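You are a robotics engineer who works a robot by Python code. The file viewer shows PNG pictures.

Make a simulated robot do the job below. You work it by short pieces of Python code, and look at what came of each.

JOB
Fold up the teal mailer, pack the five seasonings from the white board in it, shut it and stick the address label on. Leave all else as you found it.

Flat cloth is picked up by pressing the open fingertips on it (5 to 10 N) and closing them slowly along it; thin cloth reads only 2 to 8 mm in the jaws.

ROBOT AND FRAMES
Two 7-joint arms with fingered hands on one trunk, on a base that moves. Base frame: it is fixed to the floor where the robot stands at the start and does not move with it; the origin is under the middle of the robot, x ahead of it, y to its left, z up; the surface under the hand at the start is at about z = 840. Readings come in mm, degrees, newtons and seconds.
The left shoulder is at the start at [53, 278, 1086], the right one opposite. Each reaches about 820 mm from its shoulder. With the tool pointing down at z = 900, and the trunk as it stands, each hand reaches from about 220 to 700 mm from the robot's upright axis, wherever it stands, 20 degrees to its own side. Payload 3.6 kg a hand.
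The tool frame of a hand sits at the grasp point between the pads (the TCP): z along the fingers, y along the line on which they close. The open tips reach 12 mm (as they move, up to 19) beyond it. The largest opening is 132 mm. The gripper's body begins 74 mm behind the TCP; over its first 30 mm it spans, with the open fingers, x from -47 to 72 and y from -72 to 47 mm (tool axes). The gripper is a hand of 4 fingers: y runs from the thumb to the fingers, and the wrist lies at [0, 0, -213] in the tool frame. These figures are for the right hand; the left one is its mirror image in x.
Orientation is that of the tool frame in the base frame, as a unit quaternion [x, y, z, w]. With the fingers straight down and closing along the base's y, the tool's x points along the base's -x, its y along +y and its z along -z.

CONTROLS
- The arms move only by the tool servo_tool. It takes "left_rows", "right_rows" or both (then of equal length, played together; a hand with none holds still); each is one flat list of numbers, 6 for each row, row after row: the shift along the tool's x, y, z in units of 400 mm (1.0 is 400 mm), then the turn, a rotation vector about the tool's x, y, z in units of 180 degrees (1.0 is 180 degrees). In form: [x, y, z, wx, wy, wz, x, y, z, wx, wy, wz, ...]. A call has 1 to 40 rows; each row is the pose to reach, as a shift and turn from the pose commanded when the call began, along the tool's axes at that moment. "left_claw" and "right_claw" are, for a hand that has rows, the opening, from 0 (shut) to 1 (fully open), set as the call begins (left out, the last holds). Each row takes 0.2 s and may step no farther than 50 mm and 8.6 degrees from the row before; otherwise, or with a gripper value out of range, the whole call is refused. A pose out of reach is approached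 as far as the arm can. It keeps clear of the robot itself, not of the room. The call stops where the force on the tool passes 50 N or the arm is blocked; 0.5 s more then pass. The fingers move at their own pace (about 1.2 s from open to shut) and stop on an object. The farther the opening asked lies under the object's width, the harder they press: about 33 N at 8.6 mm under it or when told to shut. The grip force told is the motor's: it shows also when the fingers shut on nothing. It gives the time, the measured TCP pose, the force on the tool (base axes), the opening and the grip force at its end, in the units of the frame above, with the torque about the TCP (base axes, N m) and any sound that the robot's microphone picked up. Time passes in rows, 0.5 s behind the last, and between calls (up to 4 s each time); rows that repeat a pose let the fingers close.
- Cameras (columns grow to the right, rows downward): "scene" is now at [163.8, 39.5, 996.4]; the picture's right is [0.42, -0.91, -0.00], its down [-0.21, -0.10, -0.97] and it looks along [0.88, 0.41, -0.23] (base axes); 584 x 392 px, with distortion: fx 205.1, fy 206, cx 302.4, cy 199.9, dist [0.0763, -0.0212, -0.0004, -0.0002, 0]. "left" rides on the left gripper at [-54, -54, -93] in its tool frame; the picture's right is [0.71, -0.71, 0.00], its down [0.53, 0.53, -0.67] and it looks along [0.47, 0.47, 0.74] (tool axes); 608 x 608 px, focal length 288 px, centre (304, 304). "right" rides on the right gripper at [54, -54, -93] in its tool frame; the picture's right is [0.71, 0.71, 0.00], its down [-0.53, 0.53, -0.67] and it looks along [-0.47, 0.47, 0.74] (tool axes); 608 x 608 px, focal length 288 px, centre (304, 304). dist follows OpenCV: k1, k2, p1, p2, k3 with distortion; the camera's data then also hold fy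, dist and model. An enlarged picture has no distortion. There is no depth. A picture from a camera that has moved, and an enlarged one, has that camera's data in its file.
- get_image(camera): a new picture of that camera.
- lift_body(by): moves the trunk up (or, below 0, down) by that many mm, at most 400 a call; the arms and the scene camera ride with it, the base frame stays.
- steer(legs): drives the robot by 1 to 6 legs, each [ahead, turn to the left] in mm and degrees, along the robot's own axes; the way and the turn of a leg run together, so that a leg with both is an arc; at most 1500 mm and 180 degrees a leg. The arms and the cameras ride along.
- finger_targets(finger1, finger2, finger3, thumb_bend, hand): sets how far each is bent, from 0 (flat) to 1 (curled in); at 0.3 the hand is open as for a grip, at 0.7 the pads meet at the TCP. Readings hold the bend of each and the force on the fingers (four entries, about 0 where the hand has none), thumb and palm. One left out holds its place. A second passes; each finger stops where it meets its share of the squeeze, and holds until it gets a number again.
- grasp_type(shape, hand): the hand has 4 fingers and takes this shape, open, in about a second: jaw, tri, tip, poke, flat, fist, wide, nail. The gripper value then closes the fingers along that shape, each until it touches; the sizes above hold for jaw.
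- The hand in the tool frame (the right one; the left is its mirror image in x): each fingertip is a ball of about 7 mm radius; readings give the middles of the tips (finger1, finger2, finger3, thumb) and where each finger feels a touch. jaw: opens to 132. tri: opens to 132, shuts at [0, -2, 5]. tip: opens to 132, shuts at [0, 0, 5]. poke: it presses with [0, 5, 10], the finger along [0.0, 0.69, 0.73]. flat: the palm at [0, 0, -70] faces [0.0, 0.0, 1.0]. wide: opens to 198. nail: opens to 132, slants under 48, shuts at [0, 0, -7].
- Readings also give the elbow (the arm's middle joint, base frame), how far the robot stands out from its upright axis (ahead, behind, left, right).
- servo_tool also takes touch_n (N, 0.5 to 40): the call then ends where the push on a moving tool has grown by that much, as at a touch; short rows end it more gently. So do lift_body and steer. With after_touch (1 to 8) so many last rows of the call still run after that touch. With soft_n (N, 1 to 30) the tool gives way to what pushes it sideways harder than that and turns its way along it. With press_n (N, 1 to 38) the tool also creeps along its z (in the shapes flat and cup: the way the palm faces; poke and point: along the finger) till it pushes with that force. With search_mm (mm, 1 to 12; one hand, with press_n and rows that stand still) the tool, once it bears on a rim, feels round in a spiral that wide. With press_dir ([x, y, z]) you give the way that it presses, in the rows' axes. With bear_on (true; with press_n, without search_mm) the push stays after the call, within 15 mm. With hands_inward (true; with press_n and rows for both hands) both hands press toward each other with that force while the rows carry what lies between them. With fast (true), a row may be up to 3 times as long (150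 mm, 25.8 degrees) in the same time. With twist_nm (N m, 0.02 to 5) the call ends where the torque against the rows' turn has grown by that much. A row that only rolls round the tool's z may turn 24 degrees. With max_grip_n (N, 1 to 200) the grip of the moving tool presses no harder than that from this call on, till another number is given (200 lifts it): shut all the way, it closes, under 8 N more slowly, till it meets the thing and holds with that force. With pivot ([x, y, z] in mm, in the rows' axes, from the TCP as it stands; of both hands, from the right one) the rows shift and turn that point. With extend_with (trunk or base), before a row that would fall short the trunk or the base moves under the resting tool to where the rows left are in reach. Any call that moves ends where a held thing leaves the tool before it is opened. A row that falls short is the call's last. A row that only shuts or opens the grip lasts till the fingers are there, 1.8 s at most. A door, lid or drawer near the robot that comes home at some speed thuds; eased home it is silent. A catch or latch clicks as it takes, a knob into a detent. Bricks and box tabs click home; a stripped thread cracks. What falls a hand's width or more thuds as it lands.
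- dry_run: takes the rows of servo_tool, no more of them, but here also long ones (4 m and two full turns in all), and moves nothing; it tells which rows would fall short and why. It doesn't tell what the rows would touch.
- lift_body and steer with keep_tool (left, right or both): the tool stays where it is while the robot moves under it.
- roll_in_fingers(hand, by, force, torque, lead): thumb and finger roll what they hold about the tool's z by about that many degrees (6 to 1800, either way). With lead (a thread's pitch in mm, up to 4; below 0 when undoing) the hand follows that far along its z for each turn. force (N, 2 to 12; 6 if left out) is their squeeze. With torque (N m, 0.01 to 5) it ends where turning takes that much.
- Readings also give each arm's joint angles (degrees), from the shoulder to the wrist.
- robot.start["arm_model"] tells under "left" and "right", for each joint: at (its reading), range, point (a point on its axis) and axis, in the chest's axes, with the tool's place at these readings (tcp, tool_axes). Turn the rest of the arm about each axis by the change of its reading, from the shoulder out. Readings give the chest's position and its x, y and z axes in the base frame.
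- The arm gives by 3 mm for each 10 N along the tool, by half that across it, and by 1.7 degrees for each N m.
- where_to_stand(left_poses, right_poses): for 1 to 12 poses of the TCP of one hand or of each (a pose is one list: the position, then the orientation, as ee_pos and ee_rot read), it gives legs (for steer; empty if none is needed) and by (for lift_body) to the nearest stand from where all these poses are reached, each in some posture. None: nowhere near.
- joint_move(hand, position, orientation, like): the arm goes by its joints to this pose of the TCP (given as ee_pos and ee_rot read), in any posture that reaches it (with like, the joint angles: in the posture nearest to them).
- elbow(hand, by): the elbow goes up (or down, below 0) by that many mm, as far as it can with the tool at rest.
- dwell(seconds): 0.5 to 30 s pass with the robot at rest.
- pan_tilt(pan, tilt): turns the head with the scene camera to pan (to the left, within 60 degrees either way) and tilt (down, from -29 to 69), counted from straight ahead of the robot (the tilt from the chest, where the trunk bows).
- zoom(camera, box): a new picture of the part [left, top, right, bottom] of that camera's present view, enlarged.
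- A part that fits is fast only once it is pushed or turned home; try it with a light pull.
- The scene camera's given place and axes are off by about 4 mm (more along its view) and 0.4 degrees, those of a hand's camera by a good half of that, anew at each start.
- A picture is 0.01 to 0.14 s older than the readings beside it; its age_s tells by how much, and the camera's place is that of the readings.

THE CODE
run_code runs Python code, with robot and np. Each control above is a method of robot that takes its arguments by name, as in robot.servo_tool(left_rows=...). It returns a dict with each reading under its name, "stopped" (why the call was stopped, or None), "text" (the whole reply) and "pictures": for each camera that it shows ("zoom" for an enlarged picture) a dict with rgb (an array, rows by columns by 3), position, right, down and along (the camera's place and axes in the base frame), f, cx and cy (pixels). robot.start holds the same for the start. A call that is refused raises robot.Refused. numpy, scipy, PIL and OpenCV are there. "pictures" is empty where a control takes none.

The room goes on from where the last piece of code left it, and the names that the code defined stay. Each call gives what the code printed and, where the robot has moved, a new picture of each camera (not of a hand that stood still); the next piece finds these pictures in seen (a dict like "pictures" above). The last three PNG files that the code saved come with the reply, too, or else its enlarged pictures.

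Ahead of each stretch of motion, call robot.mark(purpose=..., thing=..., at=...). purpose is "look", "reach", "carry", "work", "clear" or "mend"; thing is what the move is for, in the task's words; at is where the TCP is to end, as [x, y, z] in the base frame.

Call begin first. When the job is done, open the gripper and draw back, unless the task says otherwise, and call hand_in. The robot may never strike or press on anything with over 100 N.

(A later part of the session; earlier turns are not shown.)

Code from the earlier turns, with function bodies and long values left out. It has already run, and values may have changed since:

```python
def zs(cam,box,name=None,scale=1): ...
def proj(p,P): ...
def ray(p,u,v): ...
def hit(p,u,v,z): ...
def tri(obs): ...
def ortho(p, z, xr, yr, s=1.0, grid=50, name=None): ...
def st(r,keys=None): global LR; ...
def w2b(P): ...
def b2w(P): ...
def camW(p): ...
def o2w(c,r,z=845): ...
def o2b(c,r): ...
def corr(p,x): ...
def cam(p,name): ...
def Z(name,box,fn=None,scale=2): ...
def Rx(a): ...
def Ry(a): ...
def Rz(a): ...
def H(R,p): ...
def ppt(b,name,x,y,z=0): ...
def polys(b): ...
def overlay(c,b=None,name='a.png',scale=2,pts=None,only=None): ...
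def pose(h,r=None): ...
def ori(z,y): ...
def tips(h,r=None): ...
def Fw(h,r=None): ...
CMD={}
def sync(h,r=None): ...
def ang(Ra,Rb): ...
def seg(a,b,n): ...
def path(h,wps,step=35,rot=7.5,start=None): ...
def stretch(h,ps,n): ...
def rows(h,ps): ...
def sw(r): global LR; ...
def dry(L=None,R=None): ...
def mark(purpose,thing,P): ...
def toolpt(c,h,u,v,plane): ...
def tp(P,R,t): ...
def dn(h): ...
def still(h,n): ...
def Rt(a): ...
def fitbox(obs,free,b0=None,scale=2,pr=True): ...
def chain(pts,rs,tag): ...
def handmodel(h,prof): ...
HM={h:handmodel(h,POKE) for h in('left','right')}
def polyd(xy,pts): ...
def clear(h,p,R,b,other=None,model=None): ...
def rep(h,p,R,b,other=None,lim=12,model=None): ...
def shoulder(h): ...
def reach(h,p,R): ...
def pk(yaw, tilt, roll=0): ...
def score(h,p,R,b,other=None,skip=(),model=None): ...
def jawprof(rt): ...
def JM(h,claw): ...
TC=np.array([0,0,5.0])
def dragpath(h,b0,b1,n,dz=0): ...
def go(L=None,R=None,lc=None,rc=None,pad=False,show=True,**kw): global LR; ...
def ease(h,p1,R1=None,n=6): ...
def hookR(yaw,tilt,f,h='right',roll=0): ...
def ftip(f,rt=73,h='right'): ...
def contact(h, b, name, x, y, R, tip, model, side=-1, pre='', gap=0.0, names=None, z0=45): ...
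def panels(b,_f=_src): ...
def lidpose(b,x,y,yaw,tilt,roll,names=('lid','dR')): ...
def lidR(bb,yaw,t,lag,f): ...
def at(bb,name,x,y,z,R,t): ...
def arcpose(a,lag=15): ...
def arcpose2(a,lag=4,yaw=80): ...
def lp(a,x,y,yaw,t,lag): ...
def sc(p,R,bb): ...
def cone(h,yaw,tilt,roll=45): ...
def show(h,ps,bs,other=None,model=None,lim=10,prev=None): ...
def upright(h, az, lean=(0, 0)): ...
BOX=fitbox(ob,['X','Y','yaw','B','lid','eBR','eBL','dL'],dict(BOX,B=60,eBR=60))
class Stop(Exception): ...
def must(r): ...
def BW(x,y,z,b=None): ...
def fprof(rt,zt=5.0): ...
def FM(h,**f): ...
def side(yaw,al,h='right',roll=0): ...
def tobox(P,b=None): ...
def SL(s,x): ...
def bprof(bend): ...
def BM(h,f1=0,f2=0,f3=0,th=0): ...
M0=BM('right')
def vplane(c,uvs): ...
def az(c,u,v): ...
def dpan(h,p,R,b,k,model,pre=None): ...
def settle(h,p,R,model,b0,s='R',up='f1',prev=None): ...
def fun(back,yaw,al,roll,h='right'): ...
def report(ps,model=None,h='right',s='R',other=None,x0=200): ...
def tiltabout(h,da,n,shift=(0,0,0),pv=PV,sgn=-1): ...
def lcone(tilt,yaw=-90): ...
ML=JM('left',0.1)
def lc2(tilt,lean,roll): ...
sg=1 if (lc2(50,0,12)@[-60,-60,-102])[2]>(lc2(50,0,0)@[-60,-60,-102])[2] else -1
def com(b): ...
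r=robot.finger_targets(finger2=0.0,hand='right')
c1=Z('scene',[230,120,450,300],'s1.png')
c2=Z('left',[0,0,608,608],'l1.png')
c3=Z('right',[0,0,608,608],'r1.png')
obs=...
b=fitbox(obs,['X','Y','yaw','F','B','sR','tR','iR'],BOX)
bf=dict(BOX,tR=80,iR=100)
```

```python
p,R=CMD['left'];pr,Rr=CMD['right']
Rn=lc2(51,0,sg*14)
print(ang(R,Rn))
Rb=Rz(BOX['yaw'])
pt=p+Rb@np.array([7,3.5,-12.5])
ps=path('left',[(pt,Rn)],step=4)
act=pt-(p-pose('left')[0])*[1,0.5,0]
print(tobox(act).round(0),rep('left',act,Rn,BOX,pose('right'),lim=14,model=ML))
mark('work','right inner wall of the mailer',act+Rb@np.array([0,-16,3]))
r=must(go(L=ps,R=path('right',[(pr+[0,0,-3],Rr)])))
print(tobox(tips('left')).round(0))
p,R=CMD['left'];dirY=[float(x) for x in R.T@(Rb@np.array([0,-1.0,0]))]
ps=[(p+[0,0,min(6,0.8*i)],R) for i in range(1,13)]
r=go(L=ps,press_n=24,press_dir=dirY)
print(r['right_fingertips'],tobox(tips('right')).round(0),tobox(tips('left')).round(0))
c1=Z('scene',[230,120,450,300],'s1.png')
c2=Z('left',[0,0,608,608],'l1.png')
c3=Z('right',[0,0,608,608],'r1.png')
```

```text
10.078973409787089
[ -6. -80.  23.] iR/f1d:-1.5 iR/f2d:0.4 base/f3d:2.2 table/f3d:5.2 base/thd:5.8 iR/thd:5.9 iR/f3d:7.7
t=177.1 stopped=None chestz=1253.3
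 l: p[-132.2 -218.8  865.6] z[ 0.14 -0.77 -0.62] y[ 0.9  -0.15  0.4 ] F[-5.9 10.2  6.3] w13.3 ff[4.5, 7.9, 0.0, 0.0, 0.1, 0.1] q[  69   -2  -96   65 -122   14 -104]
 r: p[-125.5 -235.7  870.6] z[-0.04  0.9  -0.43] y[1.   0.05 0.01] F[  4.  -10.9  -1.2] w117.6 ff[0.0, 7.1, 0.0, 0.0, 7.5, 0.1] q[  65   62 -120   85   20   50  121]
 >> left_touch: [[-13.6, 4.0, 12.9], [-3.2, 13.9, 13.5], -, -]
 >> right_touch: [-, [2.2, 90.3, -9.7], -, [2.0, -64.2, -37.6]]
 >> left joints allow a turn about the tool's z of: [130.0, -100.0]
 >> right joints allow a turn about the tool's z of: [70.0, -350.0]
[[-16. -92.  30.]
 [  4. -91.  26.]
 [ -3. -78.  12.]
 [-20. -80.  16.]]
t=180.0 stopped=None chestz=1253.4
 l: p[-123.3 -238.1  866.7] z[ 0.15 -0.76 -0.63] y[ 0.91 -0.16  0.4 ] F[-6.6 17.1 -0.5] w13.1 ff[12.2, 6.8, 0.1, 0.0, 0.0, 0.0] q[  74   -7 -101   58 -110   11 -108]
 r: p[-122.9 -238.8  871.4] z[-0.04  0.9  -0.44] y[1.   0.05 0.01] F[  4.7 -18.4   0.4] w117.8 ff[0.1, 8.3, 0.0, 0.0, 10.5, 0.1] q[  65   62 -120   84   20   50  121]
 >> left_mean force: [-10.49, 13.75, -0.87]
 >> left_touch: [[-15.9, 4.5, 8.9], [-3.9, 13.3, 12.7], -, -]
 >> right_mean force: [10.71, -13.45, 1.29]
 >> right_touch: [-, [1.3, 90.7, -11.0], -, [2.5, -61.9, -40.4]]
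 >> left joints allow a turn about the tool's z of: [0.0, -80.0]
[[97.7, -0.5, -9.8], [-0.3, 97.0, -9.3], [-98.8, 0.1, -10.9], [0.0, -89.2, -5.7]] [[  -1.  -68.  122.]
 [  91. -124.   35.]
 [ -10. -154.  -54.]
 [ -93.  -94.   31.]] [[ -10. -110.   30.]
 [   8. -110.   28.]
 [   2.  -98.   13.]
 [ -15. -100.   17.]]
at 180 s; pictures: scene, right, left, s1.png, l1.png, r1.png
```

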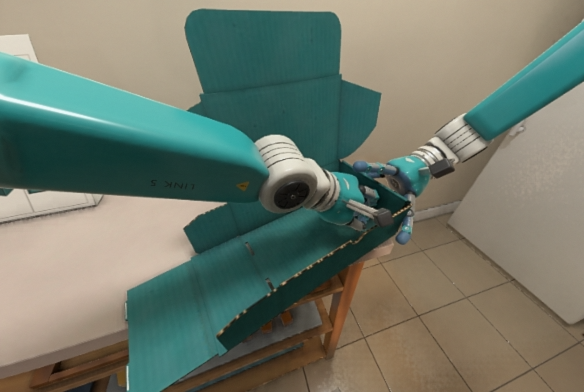

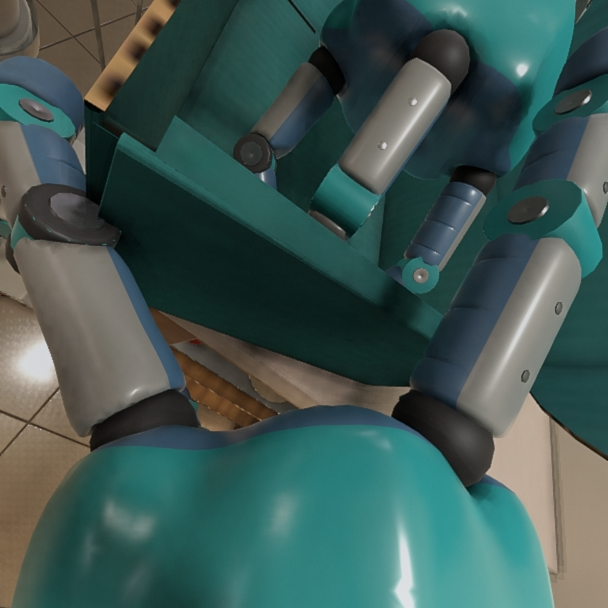

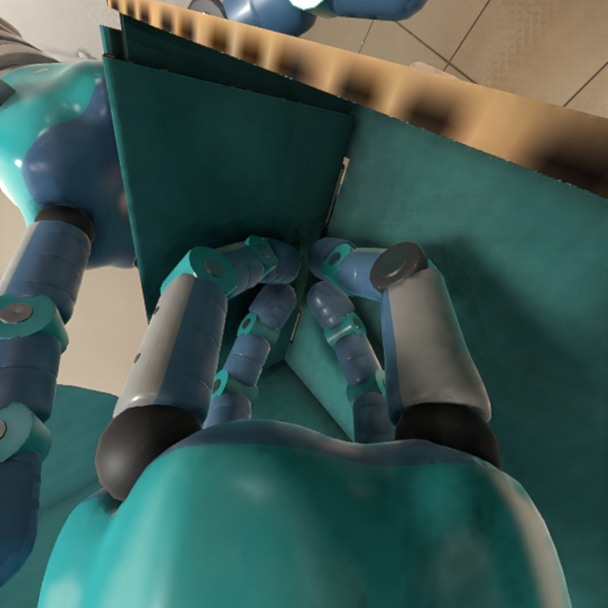

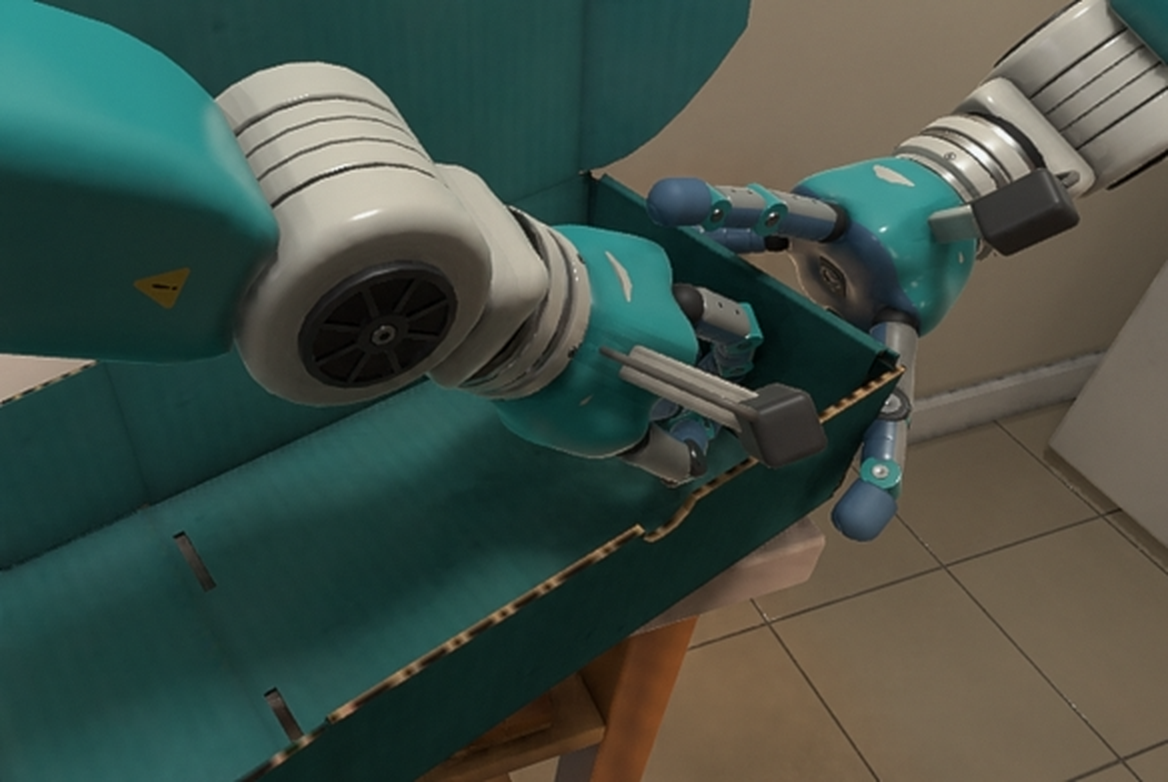

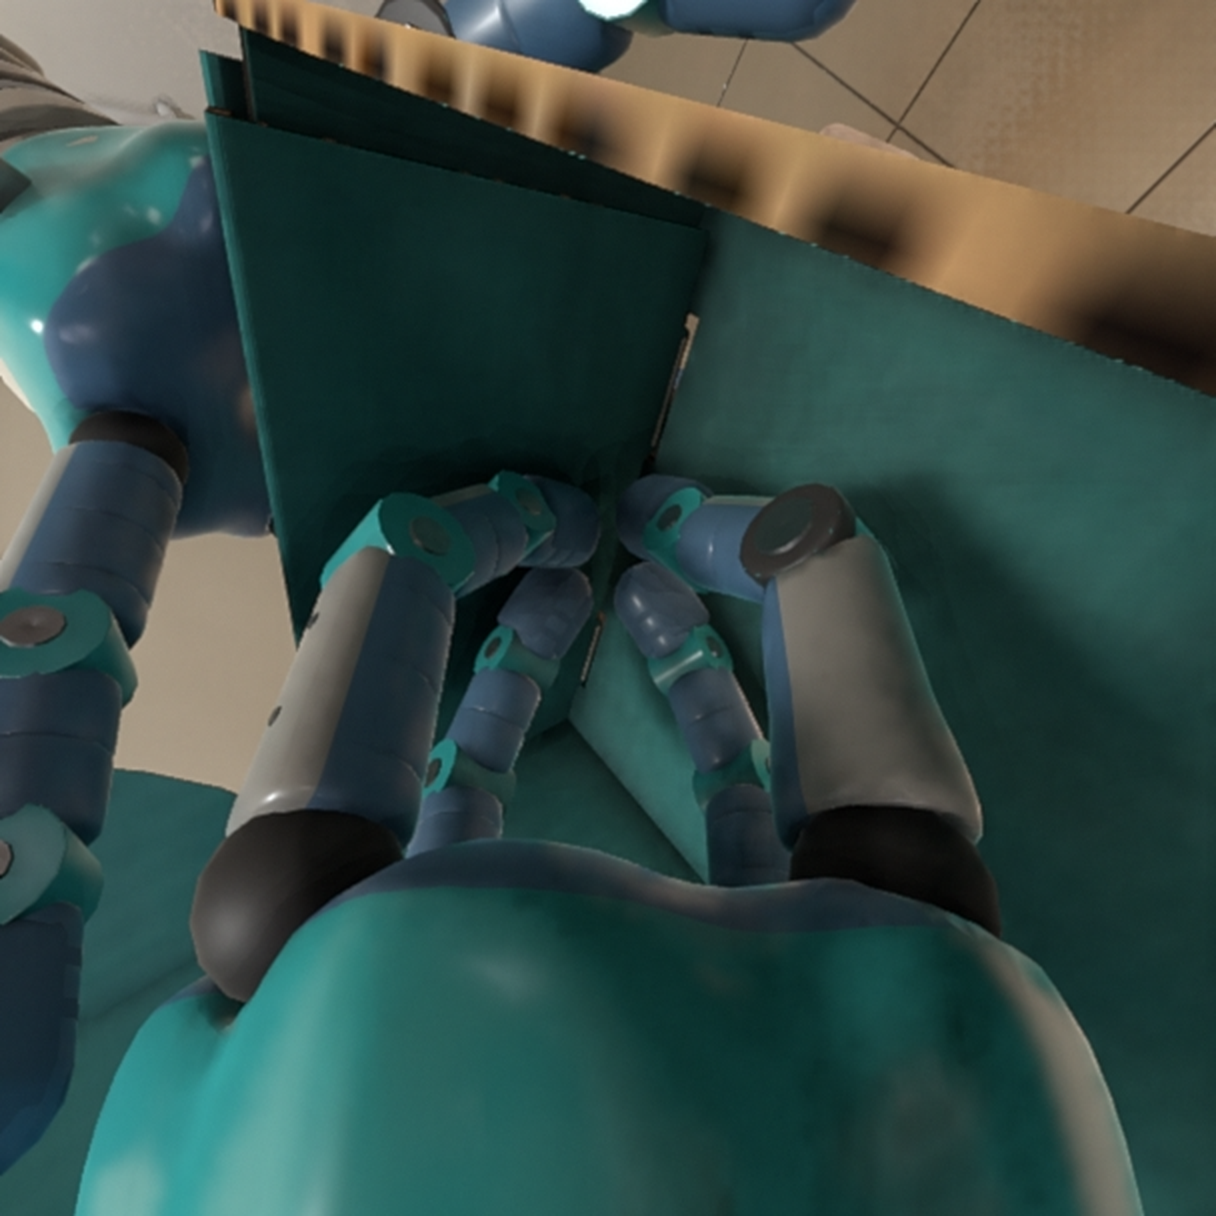

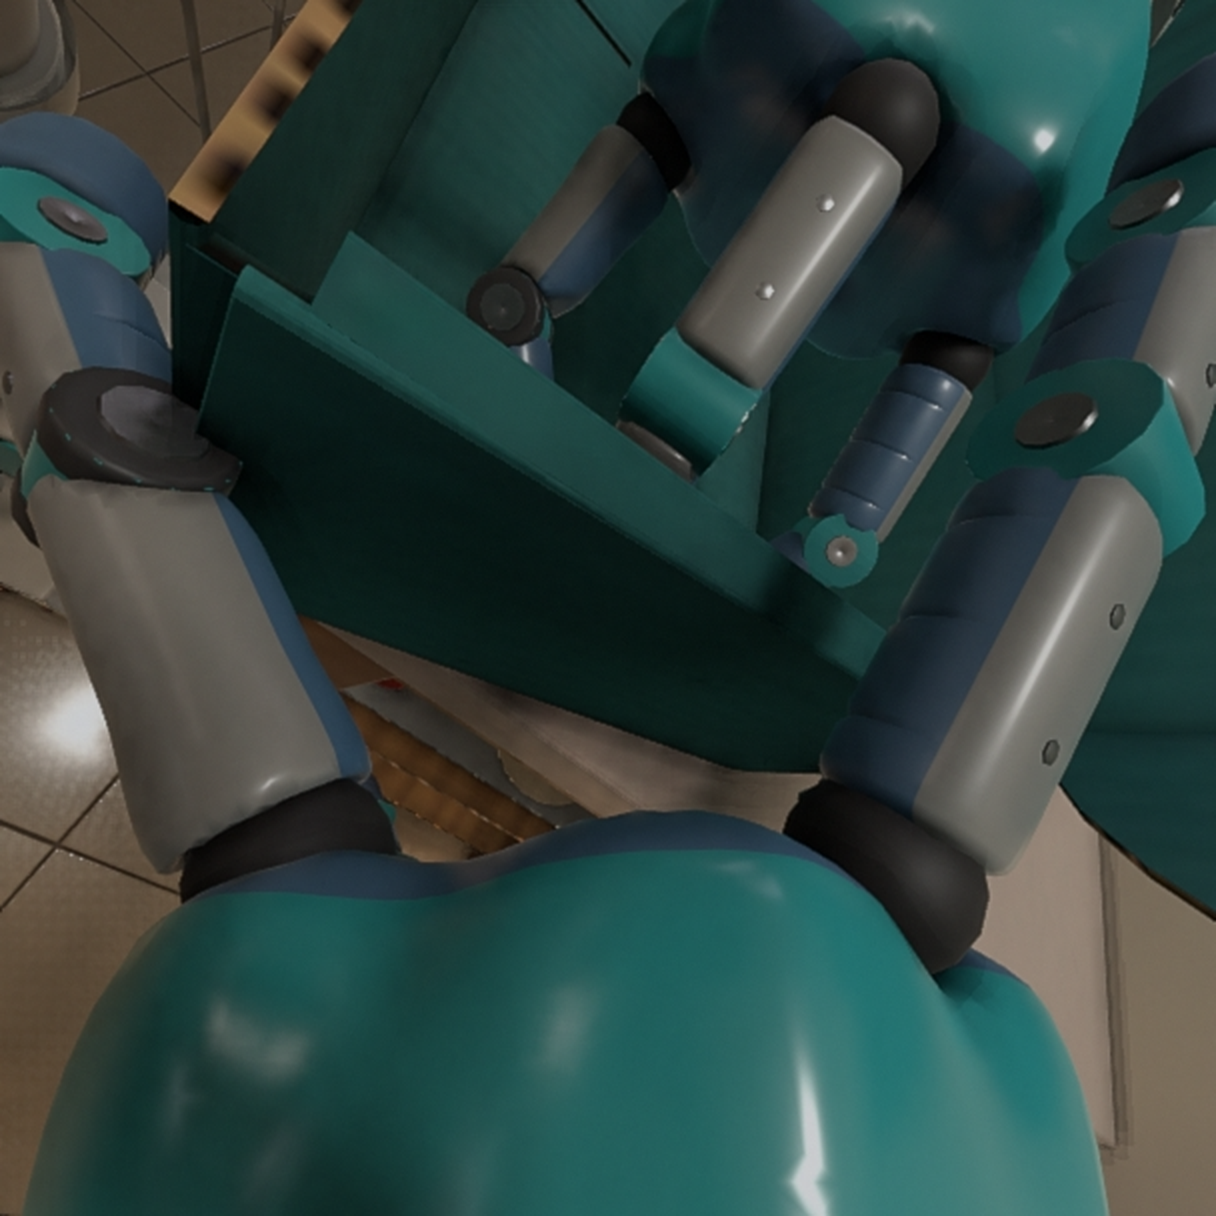

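```python
print([l for l in r['text'].split('\n') if 'sound' in l.lower() or 'click' in l.lower() or 'micro' in l.lower()], [k for k in r if 'left' not in k and 'right' not in k])
z1=Z('left',[290,130,400,240],'l1.png')
z2=Z('left',[250,280,350,380],'l2.png')
z3=Z('left',[70,0,170,100],'l3.png')
```

```text
[] ['stopped', 'text', 'time', 'robot x, y, heading', 'stands out', 'chest position', 'chest axes', 'head pan, tilt', 'pictures']
at 180 s; pictures: l1.png, l2.png, l3.png
```

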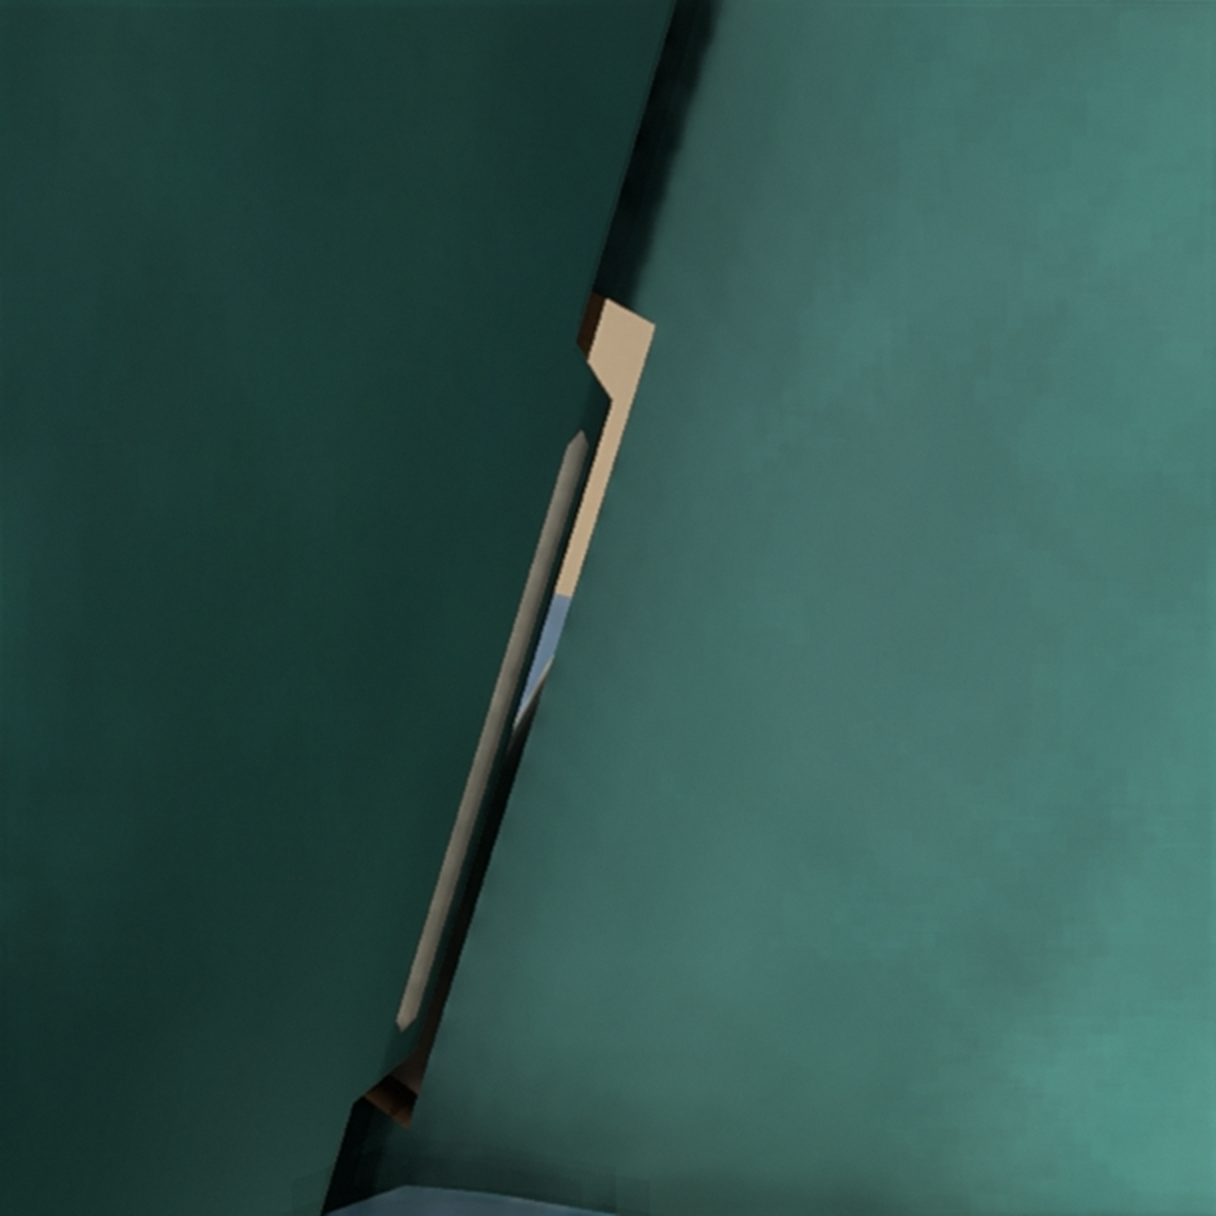

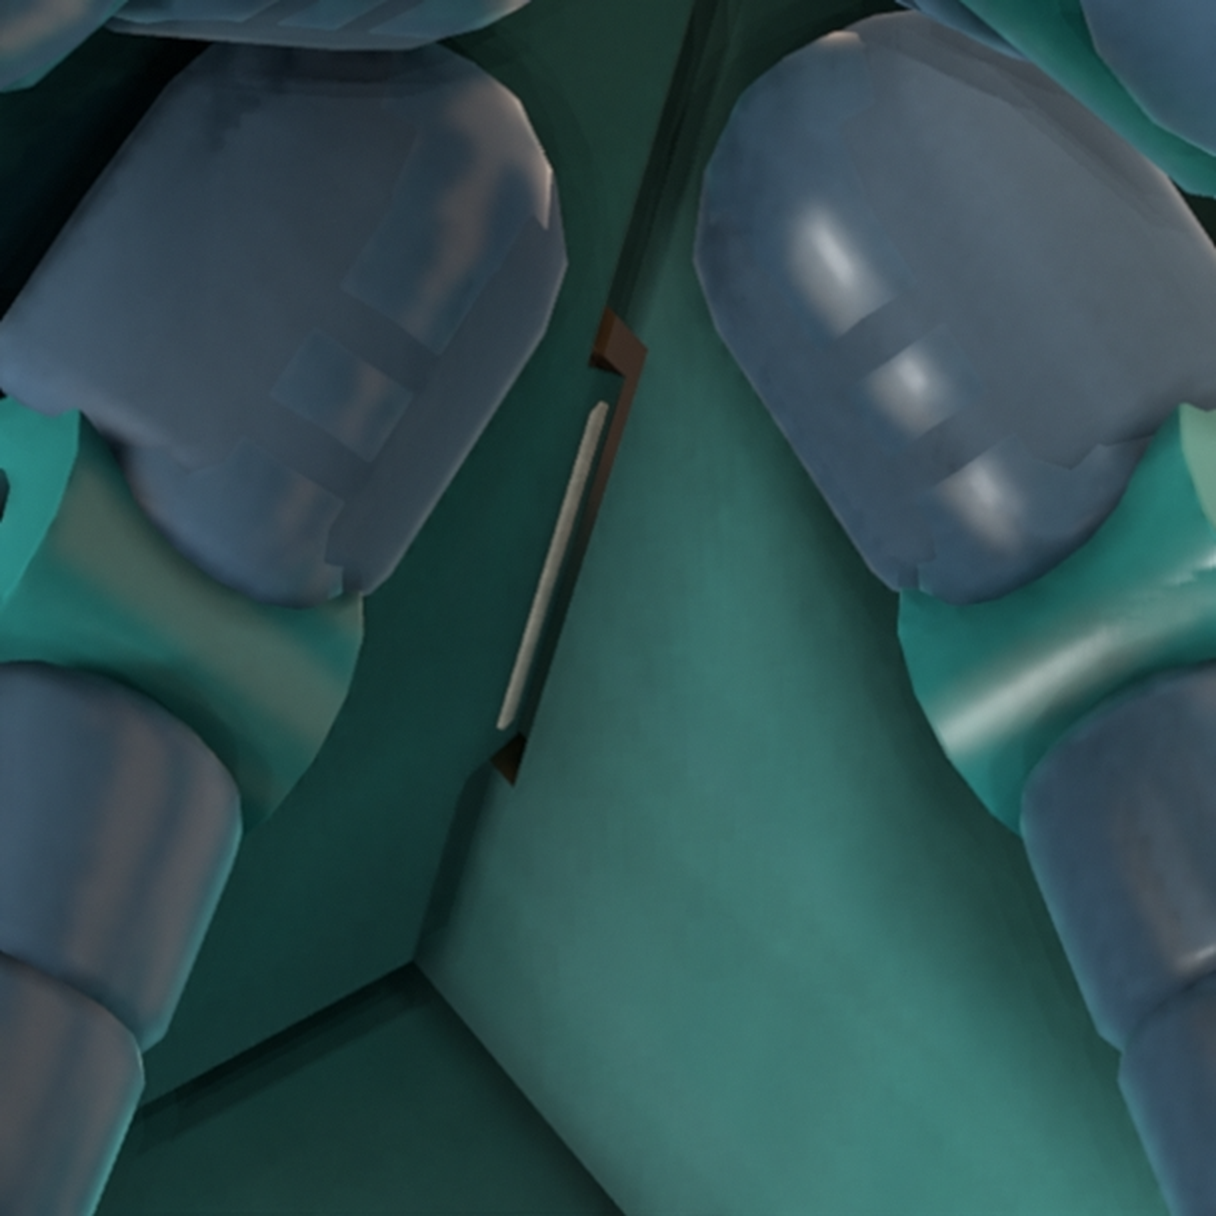

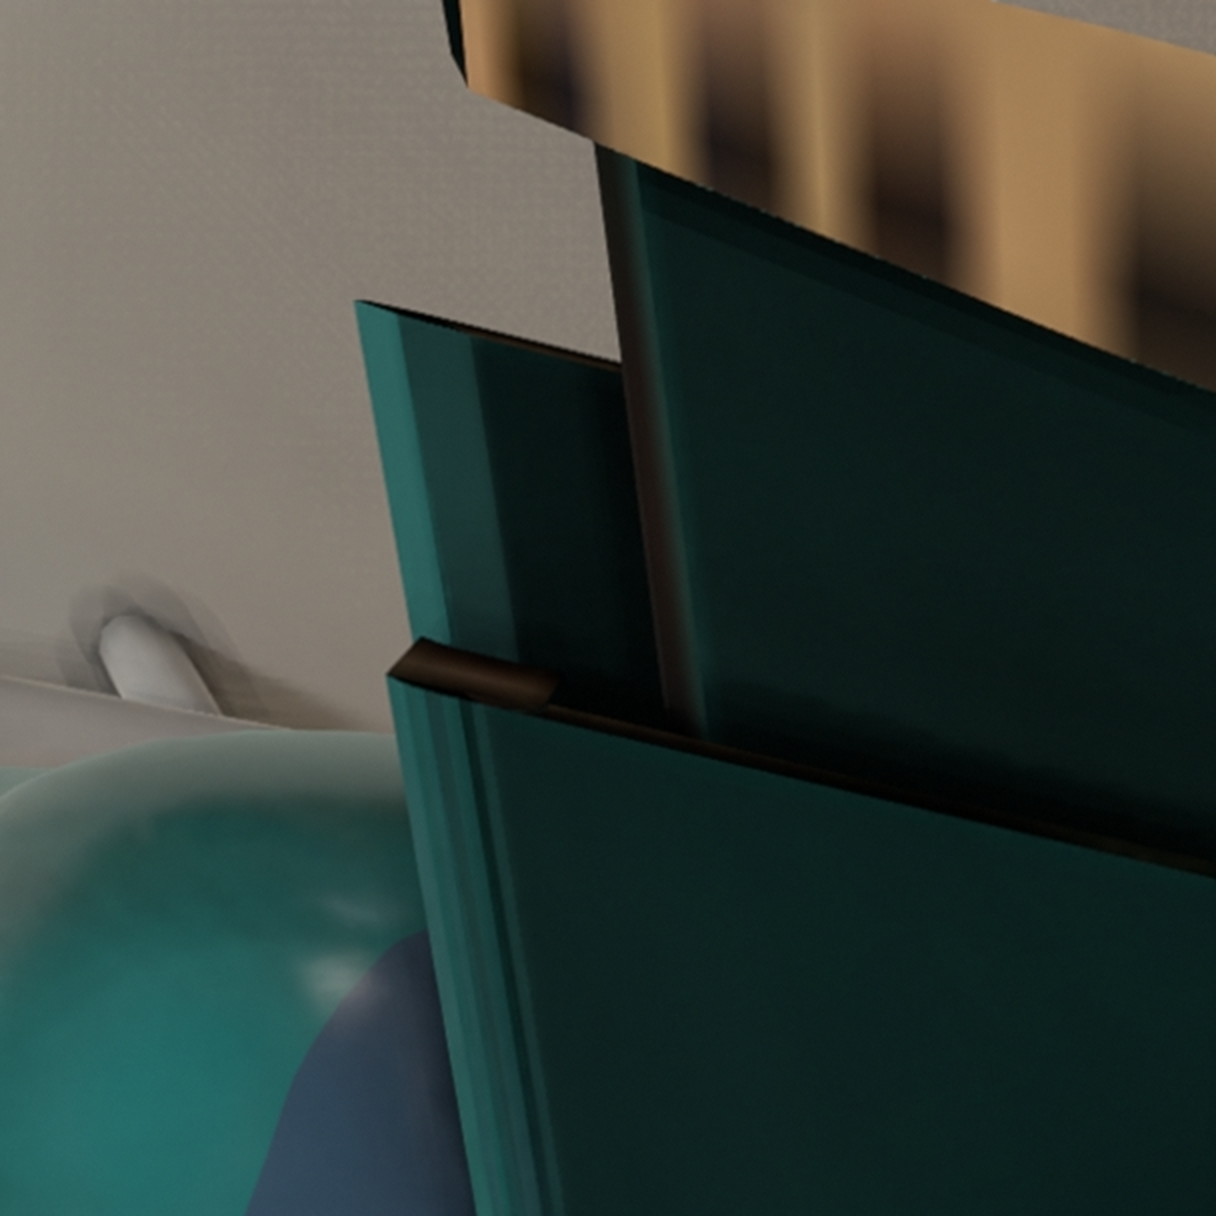

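```python
p,R=CMD['left'];print(p-pose('left')[0])
ps=[(p+Rb@np.array(d),R) for d in[(0,1,-2),(0,3,-4),(0,5,-5.5),(0,7,-6.5),(0,9,-7),(0,10,-7)]]
mark('work','right inner wall of the mailer',pose('left')[0]+[0,4,-4])
r=go(L=ps)
print(tobox(tips('right')).round(0),tobox(tips('left')).round(0))
z1=Z('left',[280,110,400,230],'l1.png')
c2=Z('left',[0,0,608,608],'l2.png')
c1=Z('scene',[230,120,450,300],'s1.png')
```

```text
[-2.03381417 -8.69568139  3.99380944]
t=181.7 stopped=None chestz=1254.7
 l: p[-125.4 -231.1  862.3] z[ 0.15 -0.76 -0.63] y[ 0.9  -0.15  0.4 ] F[1.2 7.7 2.3] w13.0 ff[7.4, 0.1, 2.2, 0.0, 0.1, 0.0] q[  72   -5 -100   60 -114   12 -107]
 r: p[-126.  -234.6  871. ] z[-0.04  0.9  -0.43] y[1.   0.05 0.01] F[-0.1 -9.5 -0.6] w117.7 ff[0.0, 5.1, 0.0, 0.1, 7.8, 0.0] q[  65   62 -120   85   20   50  120]
 >> left_touch: [[-19.6, 3.4, 10.6], -, [30.6, -2.7, -2.2], -]
 >> right_touch: [-, [0.5, 93.4, -13.6], -, [3.1, -59.5, -42.4]]
 >> left joints allow a turn about the tool's z of: [20.0, -80.0]
[[  -3.  -64.  122.]
 [  91. -123.   36.]
 [ -13. -149.  -55.]
 [ -95.  -89.   31.]] [[ -12. -106.   27.]
 [   7. -102.   22.]
 [   1.  -90.    9.]
 [ -16.  -93.   13.]]
at 182 s; pictures: scene, right, left, l1.png, l2.png, s1.png
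```

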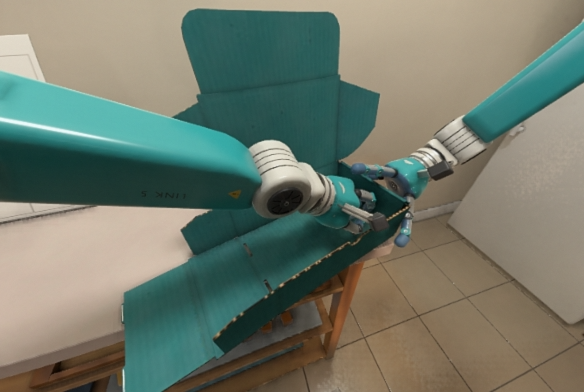

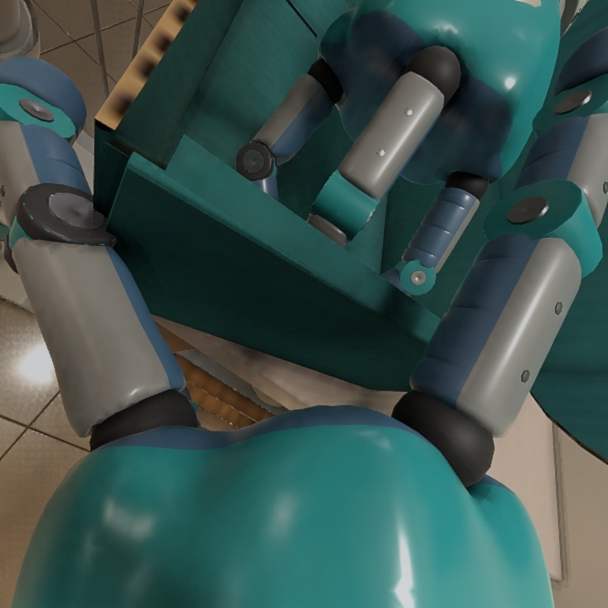

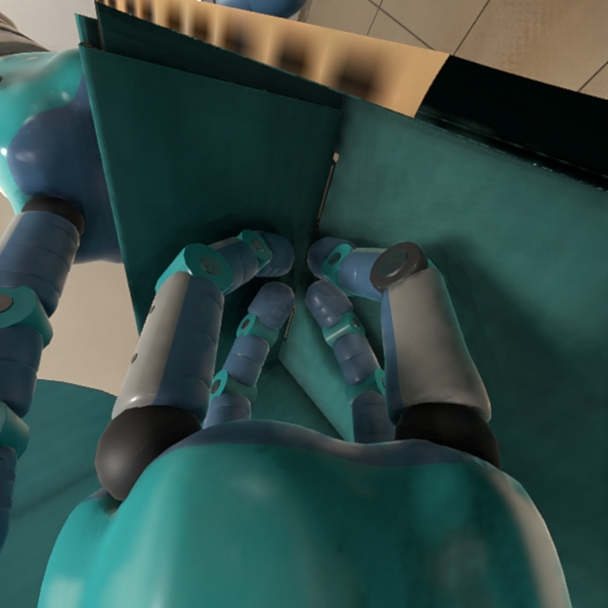

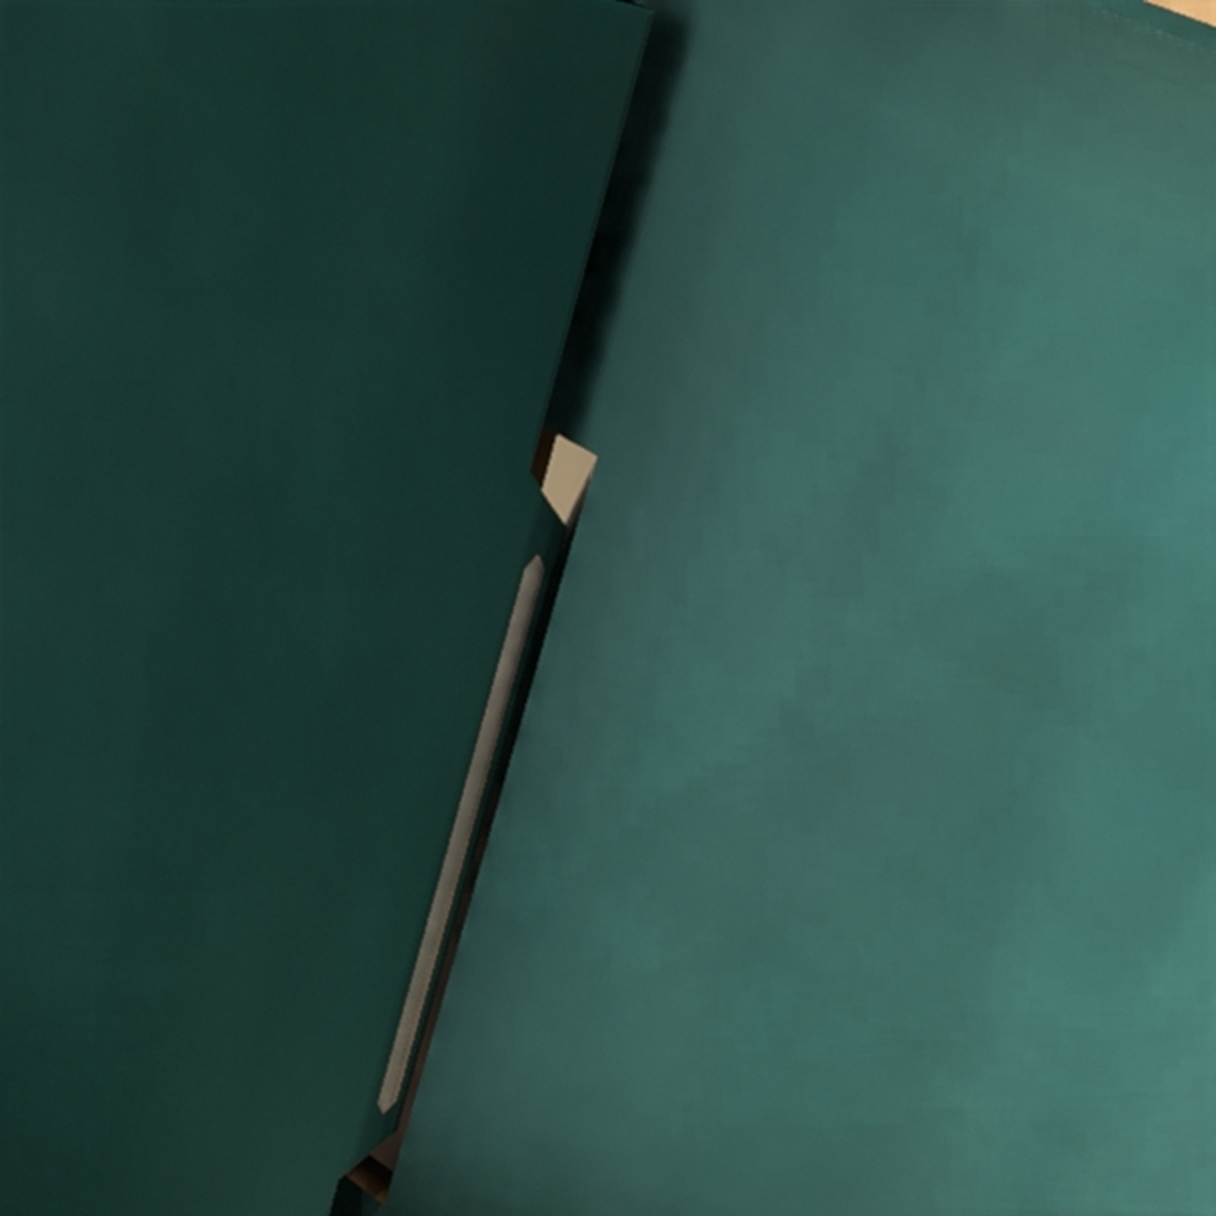

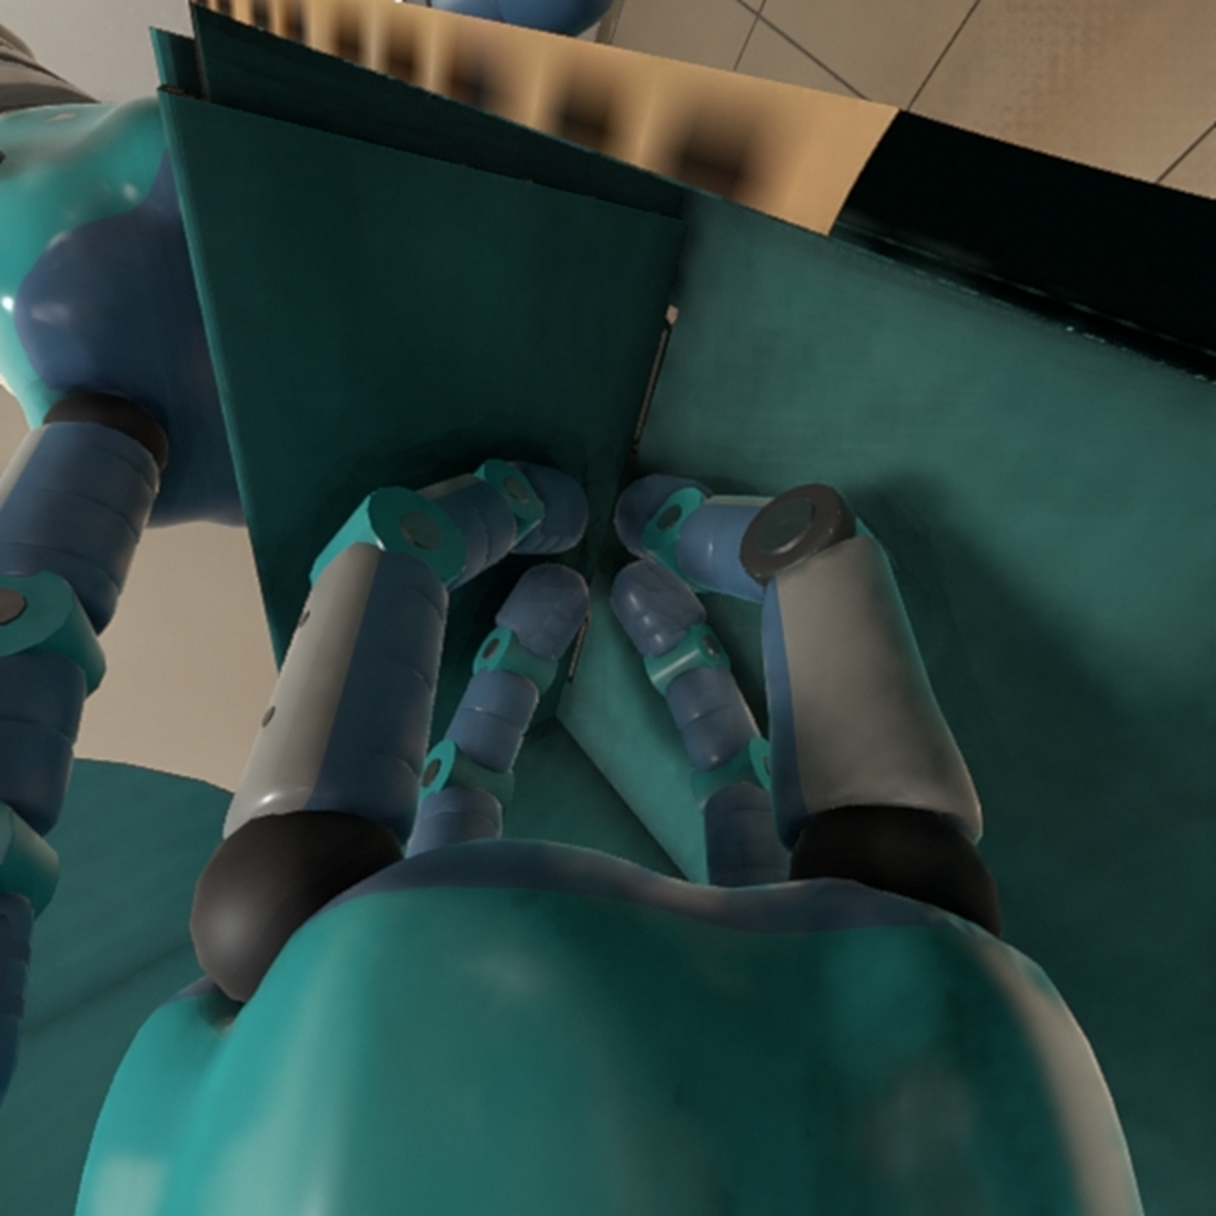

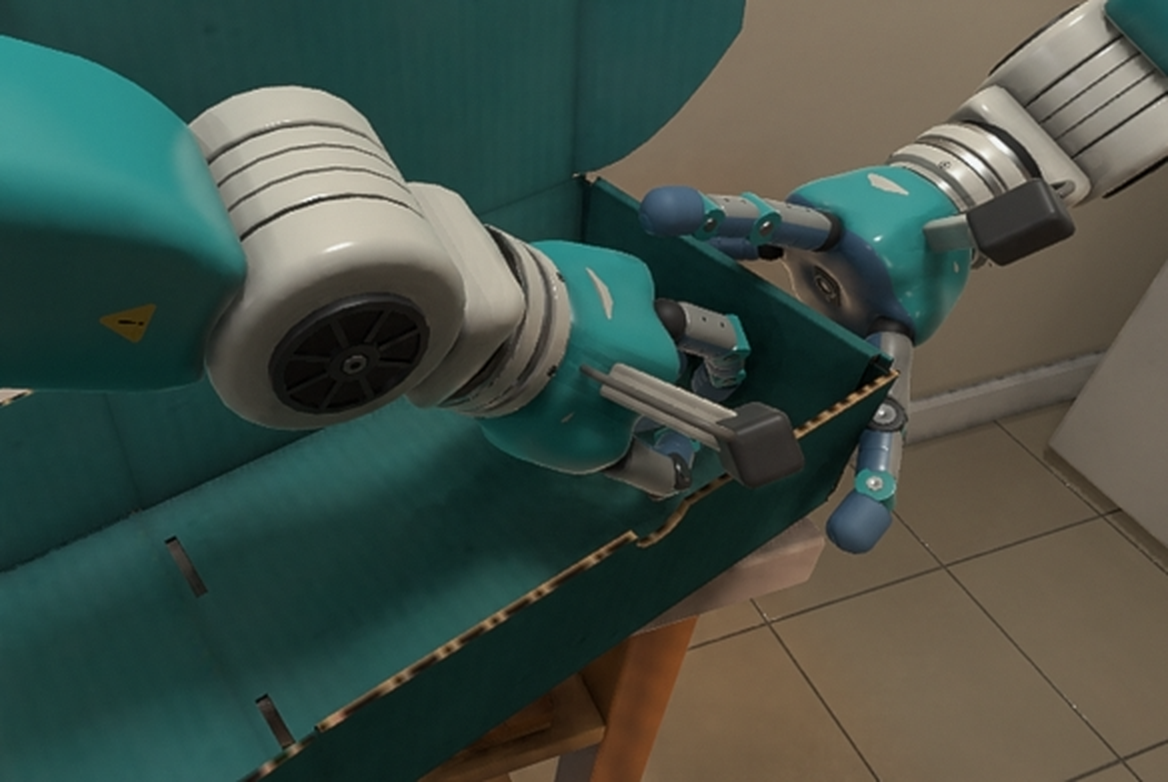

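```python
obs=[(c1,(896,373),('F',-153,-116.5,0)),(c1,(632,535),('F',-153,11,0)),(c1,(576,176),('lid',153.5,-109,1.5)),(c1,(317,726),('F',-153,116.5,0)),
(c1,(170,538),SL(1,55.5)),(c1,(201,594),SL(1,24.5)),(c1,(261,696),SL(1,-24.5)),(c1,(289,746),SL(1,-55.5)),(c2,(672,312),SL(-1,-55.5)),(c2,(633,455),SL(-1,-24.5)),(c2,(571,682),SL(-1,55.5)),(c2,(160,90),('iR',-72.5,-203.4,-1.5))]
BOX.update(tR=72,iR=108)
b=fitbox(obs,['X','Y','yaw','F','B','pitch','roll','dz'],BOX)
b=fitbox(obs,['X','Y','yaw','F','B'],BOX);BOX.update(b)
print(rep('left',*pose('left'),BOX,pose('right'),lim=14,model=ML))
mark('work','right inner wall of the mailer',pose('left')[0])
r=must(go(L=still('left',5),press_n=11,press_dir=dn('left'),bear_on=True))
Rb=Rz(BOX['yaw']);pr,Rr=CMD['right']
Rtop=cone('right',90+BOX['yaw'],72)
ps=path('right',[(pr+Rb@[0,-10,1],Rr,6),(pr+Rb@[3,-28,8],Rr,10),(pr+Rb@[8,-52,28],pk(98,68)@Rz(80))],step=20)
HM['left']=ML
show('right',ps,[BOX]*len(ps),other=pose('left'),model=M0,lim=12)
mark('reach','top of the right side wall',ps[-1][0])
r=must(go(R=ps))
z1=Z('left',[280,110,400,230],'l1.png')
c1=Z('scene',[230,120,450,300],'s1.png')
c3=Z('right',[0,0,608,608],'r1.png')
```

```text
{'X': -135.2, 'Y': -139.1, 'yaw': 12.6, 'F': 83.8, 'B': 85.9, 'pitch': 0.1, 'roll': 0.2, 'dz': 1.2} res [ 1. -0.  0. -1. -2.  3. -2.  1. -4. -6. -4. -7. -6. -7.  9. 19. -1. -5. -2. -3. -4. -1.  1.  3.]
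{'X': -134.8, 'Y': -139.9, 'yaw': 12.4, 'F': 84.1, 'B': 85.2} res [ 0.  1. -1. -0. -2.  4. -2.  1. -1. -6. -1. -7. -4. -7. 10. 18. -0. -6. -2. -5. -4. -4. 12.  3.]
base/f3d:-0.2 iR/f1d:2.3 table/f3d:2.8 base/thd:3.4 iR/f2d:4.9 eFR/f1d:5.5 base/f3p:6.0
t=183.2 stopped=None chestz=1252.7
 l: p[-124.9 -230.6  862.4] z[ 0.15 -0.76 -0.63] y[ 0.9  -0.15  0.4 ] F[-1.4 11.9 11.6] w12.8 ff[8.4, 0.0, 8.3, 0.0, 0.0, 0.1] q[  72   -6 -100   59 -113   11 -108]
 r: p[-126.2 -234.5  871.2] z[-0.04  0.9  -0.44] y[1.   0.05 0.01] F[ 0.6 -9.2 -1. ] w117.7 ff[0.0, 5.6, 0.1, 0.1, 7.7, 0.1] q[  65   62 -120   85   20   50  120]
 >> left_mean force: [-3.77, 10.42, 9.83]
 >> left_still pressing with: 11
 >> left_touch: [[-20.2, 4.3, 10.0], -, [29.8, -2.6, -2.7], -]
 >> right_mean force: [3.5, -8.6, -0.87]
 >> right_touch: [-, [0.2, 94.4, -12.7], -, [1.9, -59.7, -41.7]]
 >> left joints allow a turn about the tool's z of: [10.0, -80.0]
[-127. -233.  873.] 5 0 488 sR/f2d:-4.8 B/f2d:-4.0 eBR/f2d:-3.6 F/thp:-2.3 eFR/thp:-2.2 F/thm:-1.6 eFR/thm:-1.5
[-126. -238.  873.] 5 0 490 sR/f2d:-1.0 eBR/f2d:-0.5 B/f2d:0.1 F/thm:1.1 eFR/thp:1.4 eFR/thm:1.5 F/thp:2.1
[-122. -247.  877.] 10 0 493 F/thm:5.1 eFR/thm:5.4 sR/f2d:6.9 sR/thm:7.6 eBR/f2d:8.1 sR/thp:8.2 B/f2d:9.1
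[-119. -255.  880.] 10 0 496 F/thm:8.9 eFR/thm:9.2 F/thd:10.3 eFR/thd:11.2 sR/thm:11.4
[-114. -266.  890.] 16 6 509 
[-109. -278.  900.] 16 6 522 
t=184.7 stopped=stopped in row 6 (right hand): the held thing left the tool; the commanded pose is now the measured one chestz=1252.8
 l: p[-126.4 -235.5  861.9] z[ 0.15 -0.77 -0.63] y[ 0.9  -0.15  0.4 ] F[ 0.1  5.1 11.1] w13.1 ff[3.6, 0.0, 10.6, 0.0, 0.0, 0.0] q[  72   -6 -100   58 -112   11 -108]
 r: p[-120.6 -255.   877.4] z[-0.05  0.9  -0.44] y[1.   0.06 0.01] F[0.6 1.  0.4] w116.1 ff[0.1, 0.0, 0.1, 0.1, 0.0, 0.1] q[  66   63 -121   82   18   54  122]
 >> left_still pressing with: 11
 >> left_touch: [[-20.4, 4.1, 10.2], -, [30.0, -3.1, -4.1], -]
 >> right joints allow a turn about the tool's z of: [60.0, -340.0]
 >> stopped in row 6 (right hand): the held thing left the tool; the commanded pose is now the measured one
t=184.7 stopped=stopped in row 6 (right hand): the held thing left the tool; the commanded pose is now the measured one chestz=1252.8
 l: p[-126.4 -235.5  861.9] z[ 0.15 -0.77 -0.63] y[ 0.9  -0.15  0.4 ] F[ 0.1  5.1 11.1] w13.1 ff[3.6, 0.0, 10.6, 0.0, 0.0, 0.0] q[  72   -6 -100   58 -112   11 -108]
 r: p[-120.6 -255.   877.4] z[-0.05  0.9  -0.44] y[1.   0.06 0.01] F[0.6 1.  0.4] w116.1 ff[0.1, 0.0, 0.1, 0.1, 0.0, 0.1] q[  66   63 -121   82   18   54  122]
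 >> left_still pressing with: 11
 >> left_touch: [[-20.4, 4.1, 10.2], -, [30.0, -3.1, -4.1], -]
 >> right joints allow a turn about the tool's z of: [60.0, -340.0]
 >> stopped in row 6 (right hand): the held thing left the tool; the commanded pose is now the measured one
Traceback (most recent call last):
  File "code123", line 16, in <module>
    r=must(go(R=ps))
  File "code71", line 4, in must
    sw(r);raise Stop(r['stopped'])
          ^^^^^^^^^^^^^^^^^^^^^^^^
Stop: stopped in row 6 (right hand): the held thing left the tool; the commanded pose is now the measured one
at 185 s; pictures: scene, right, left
```

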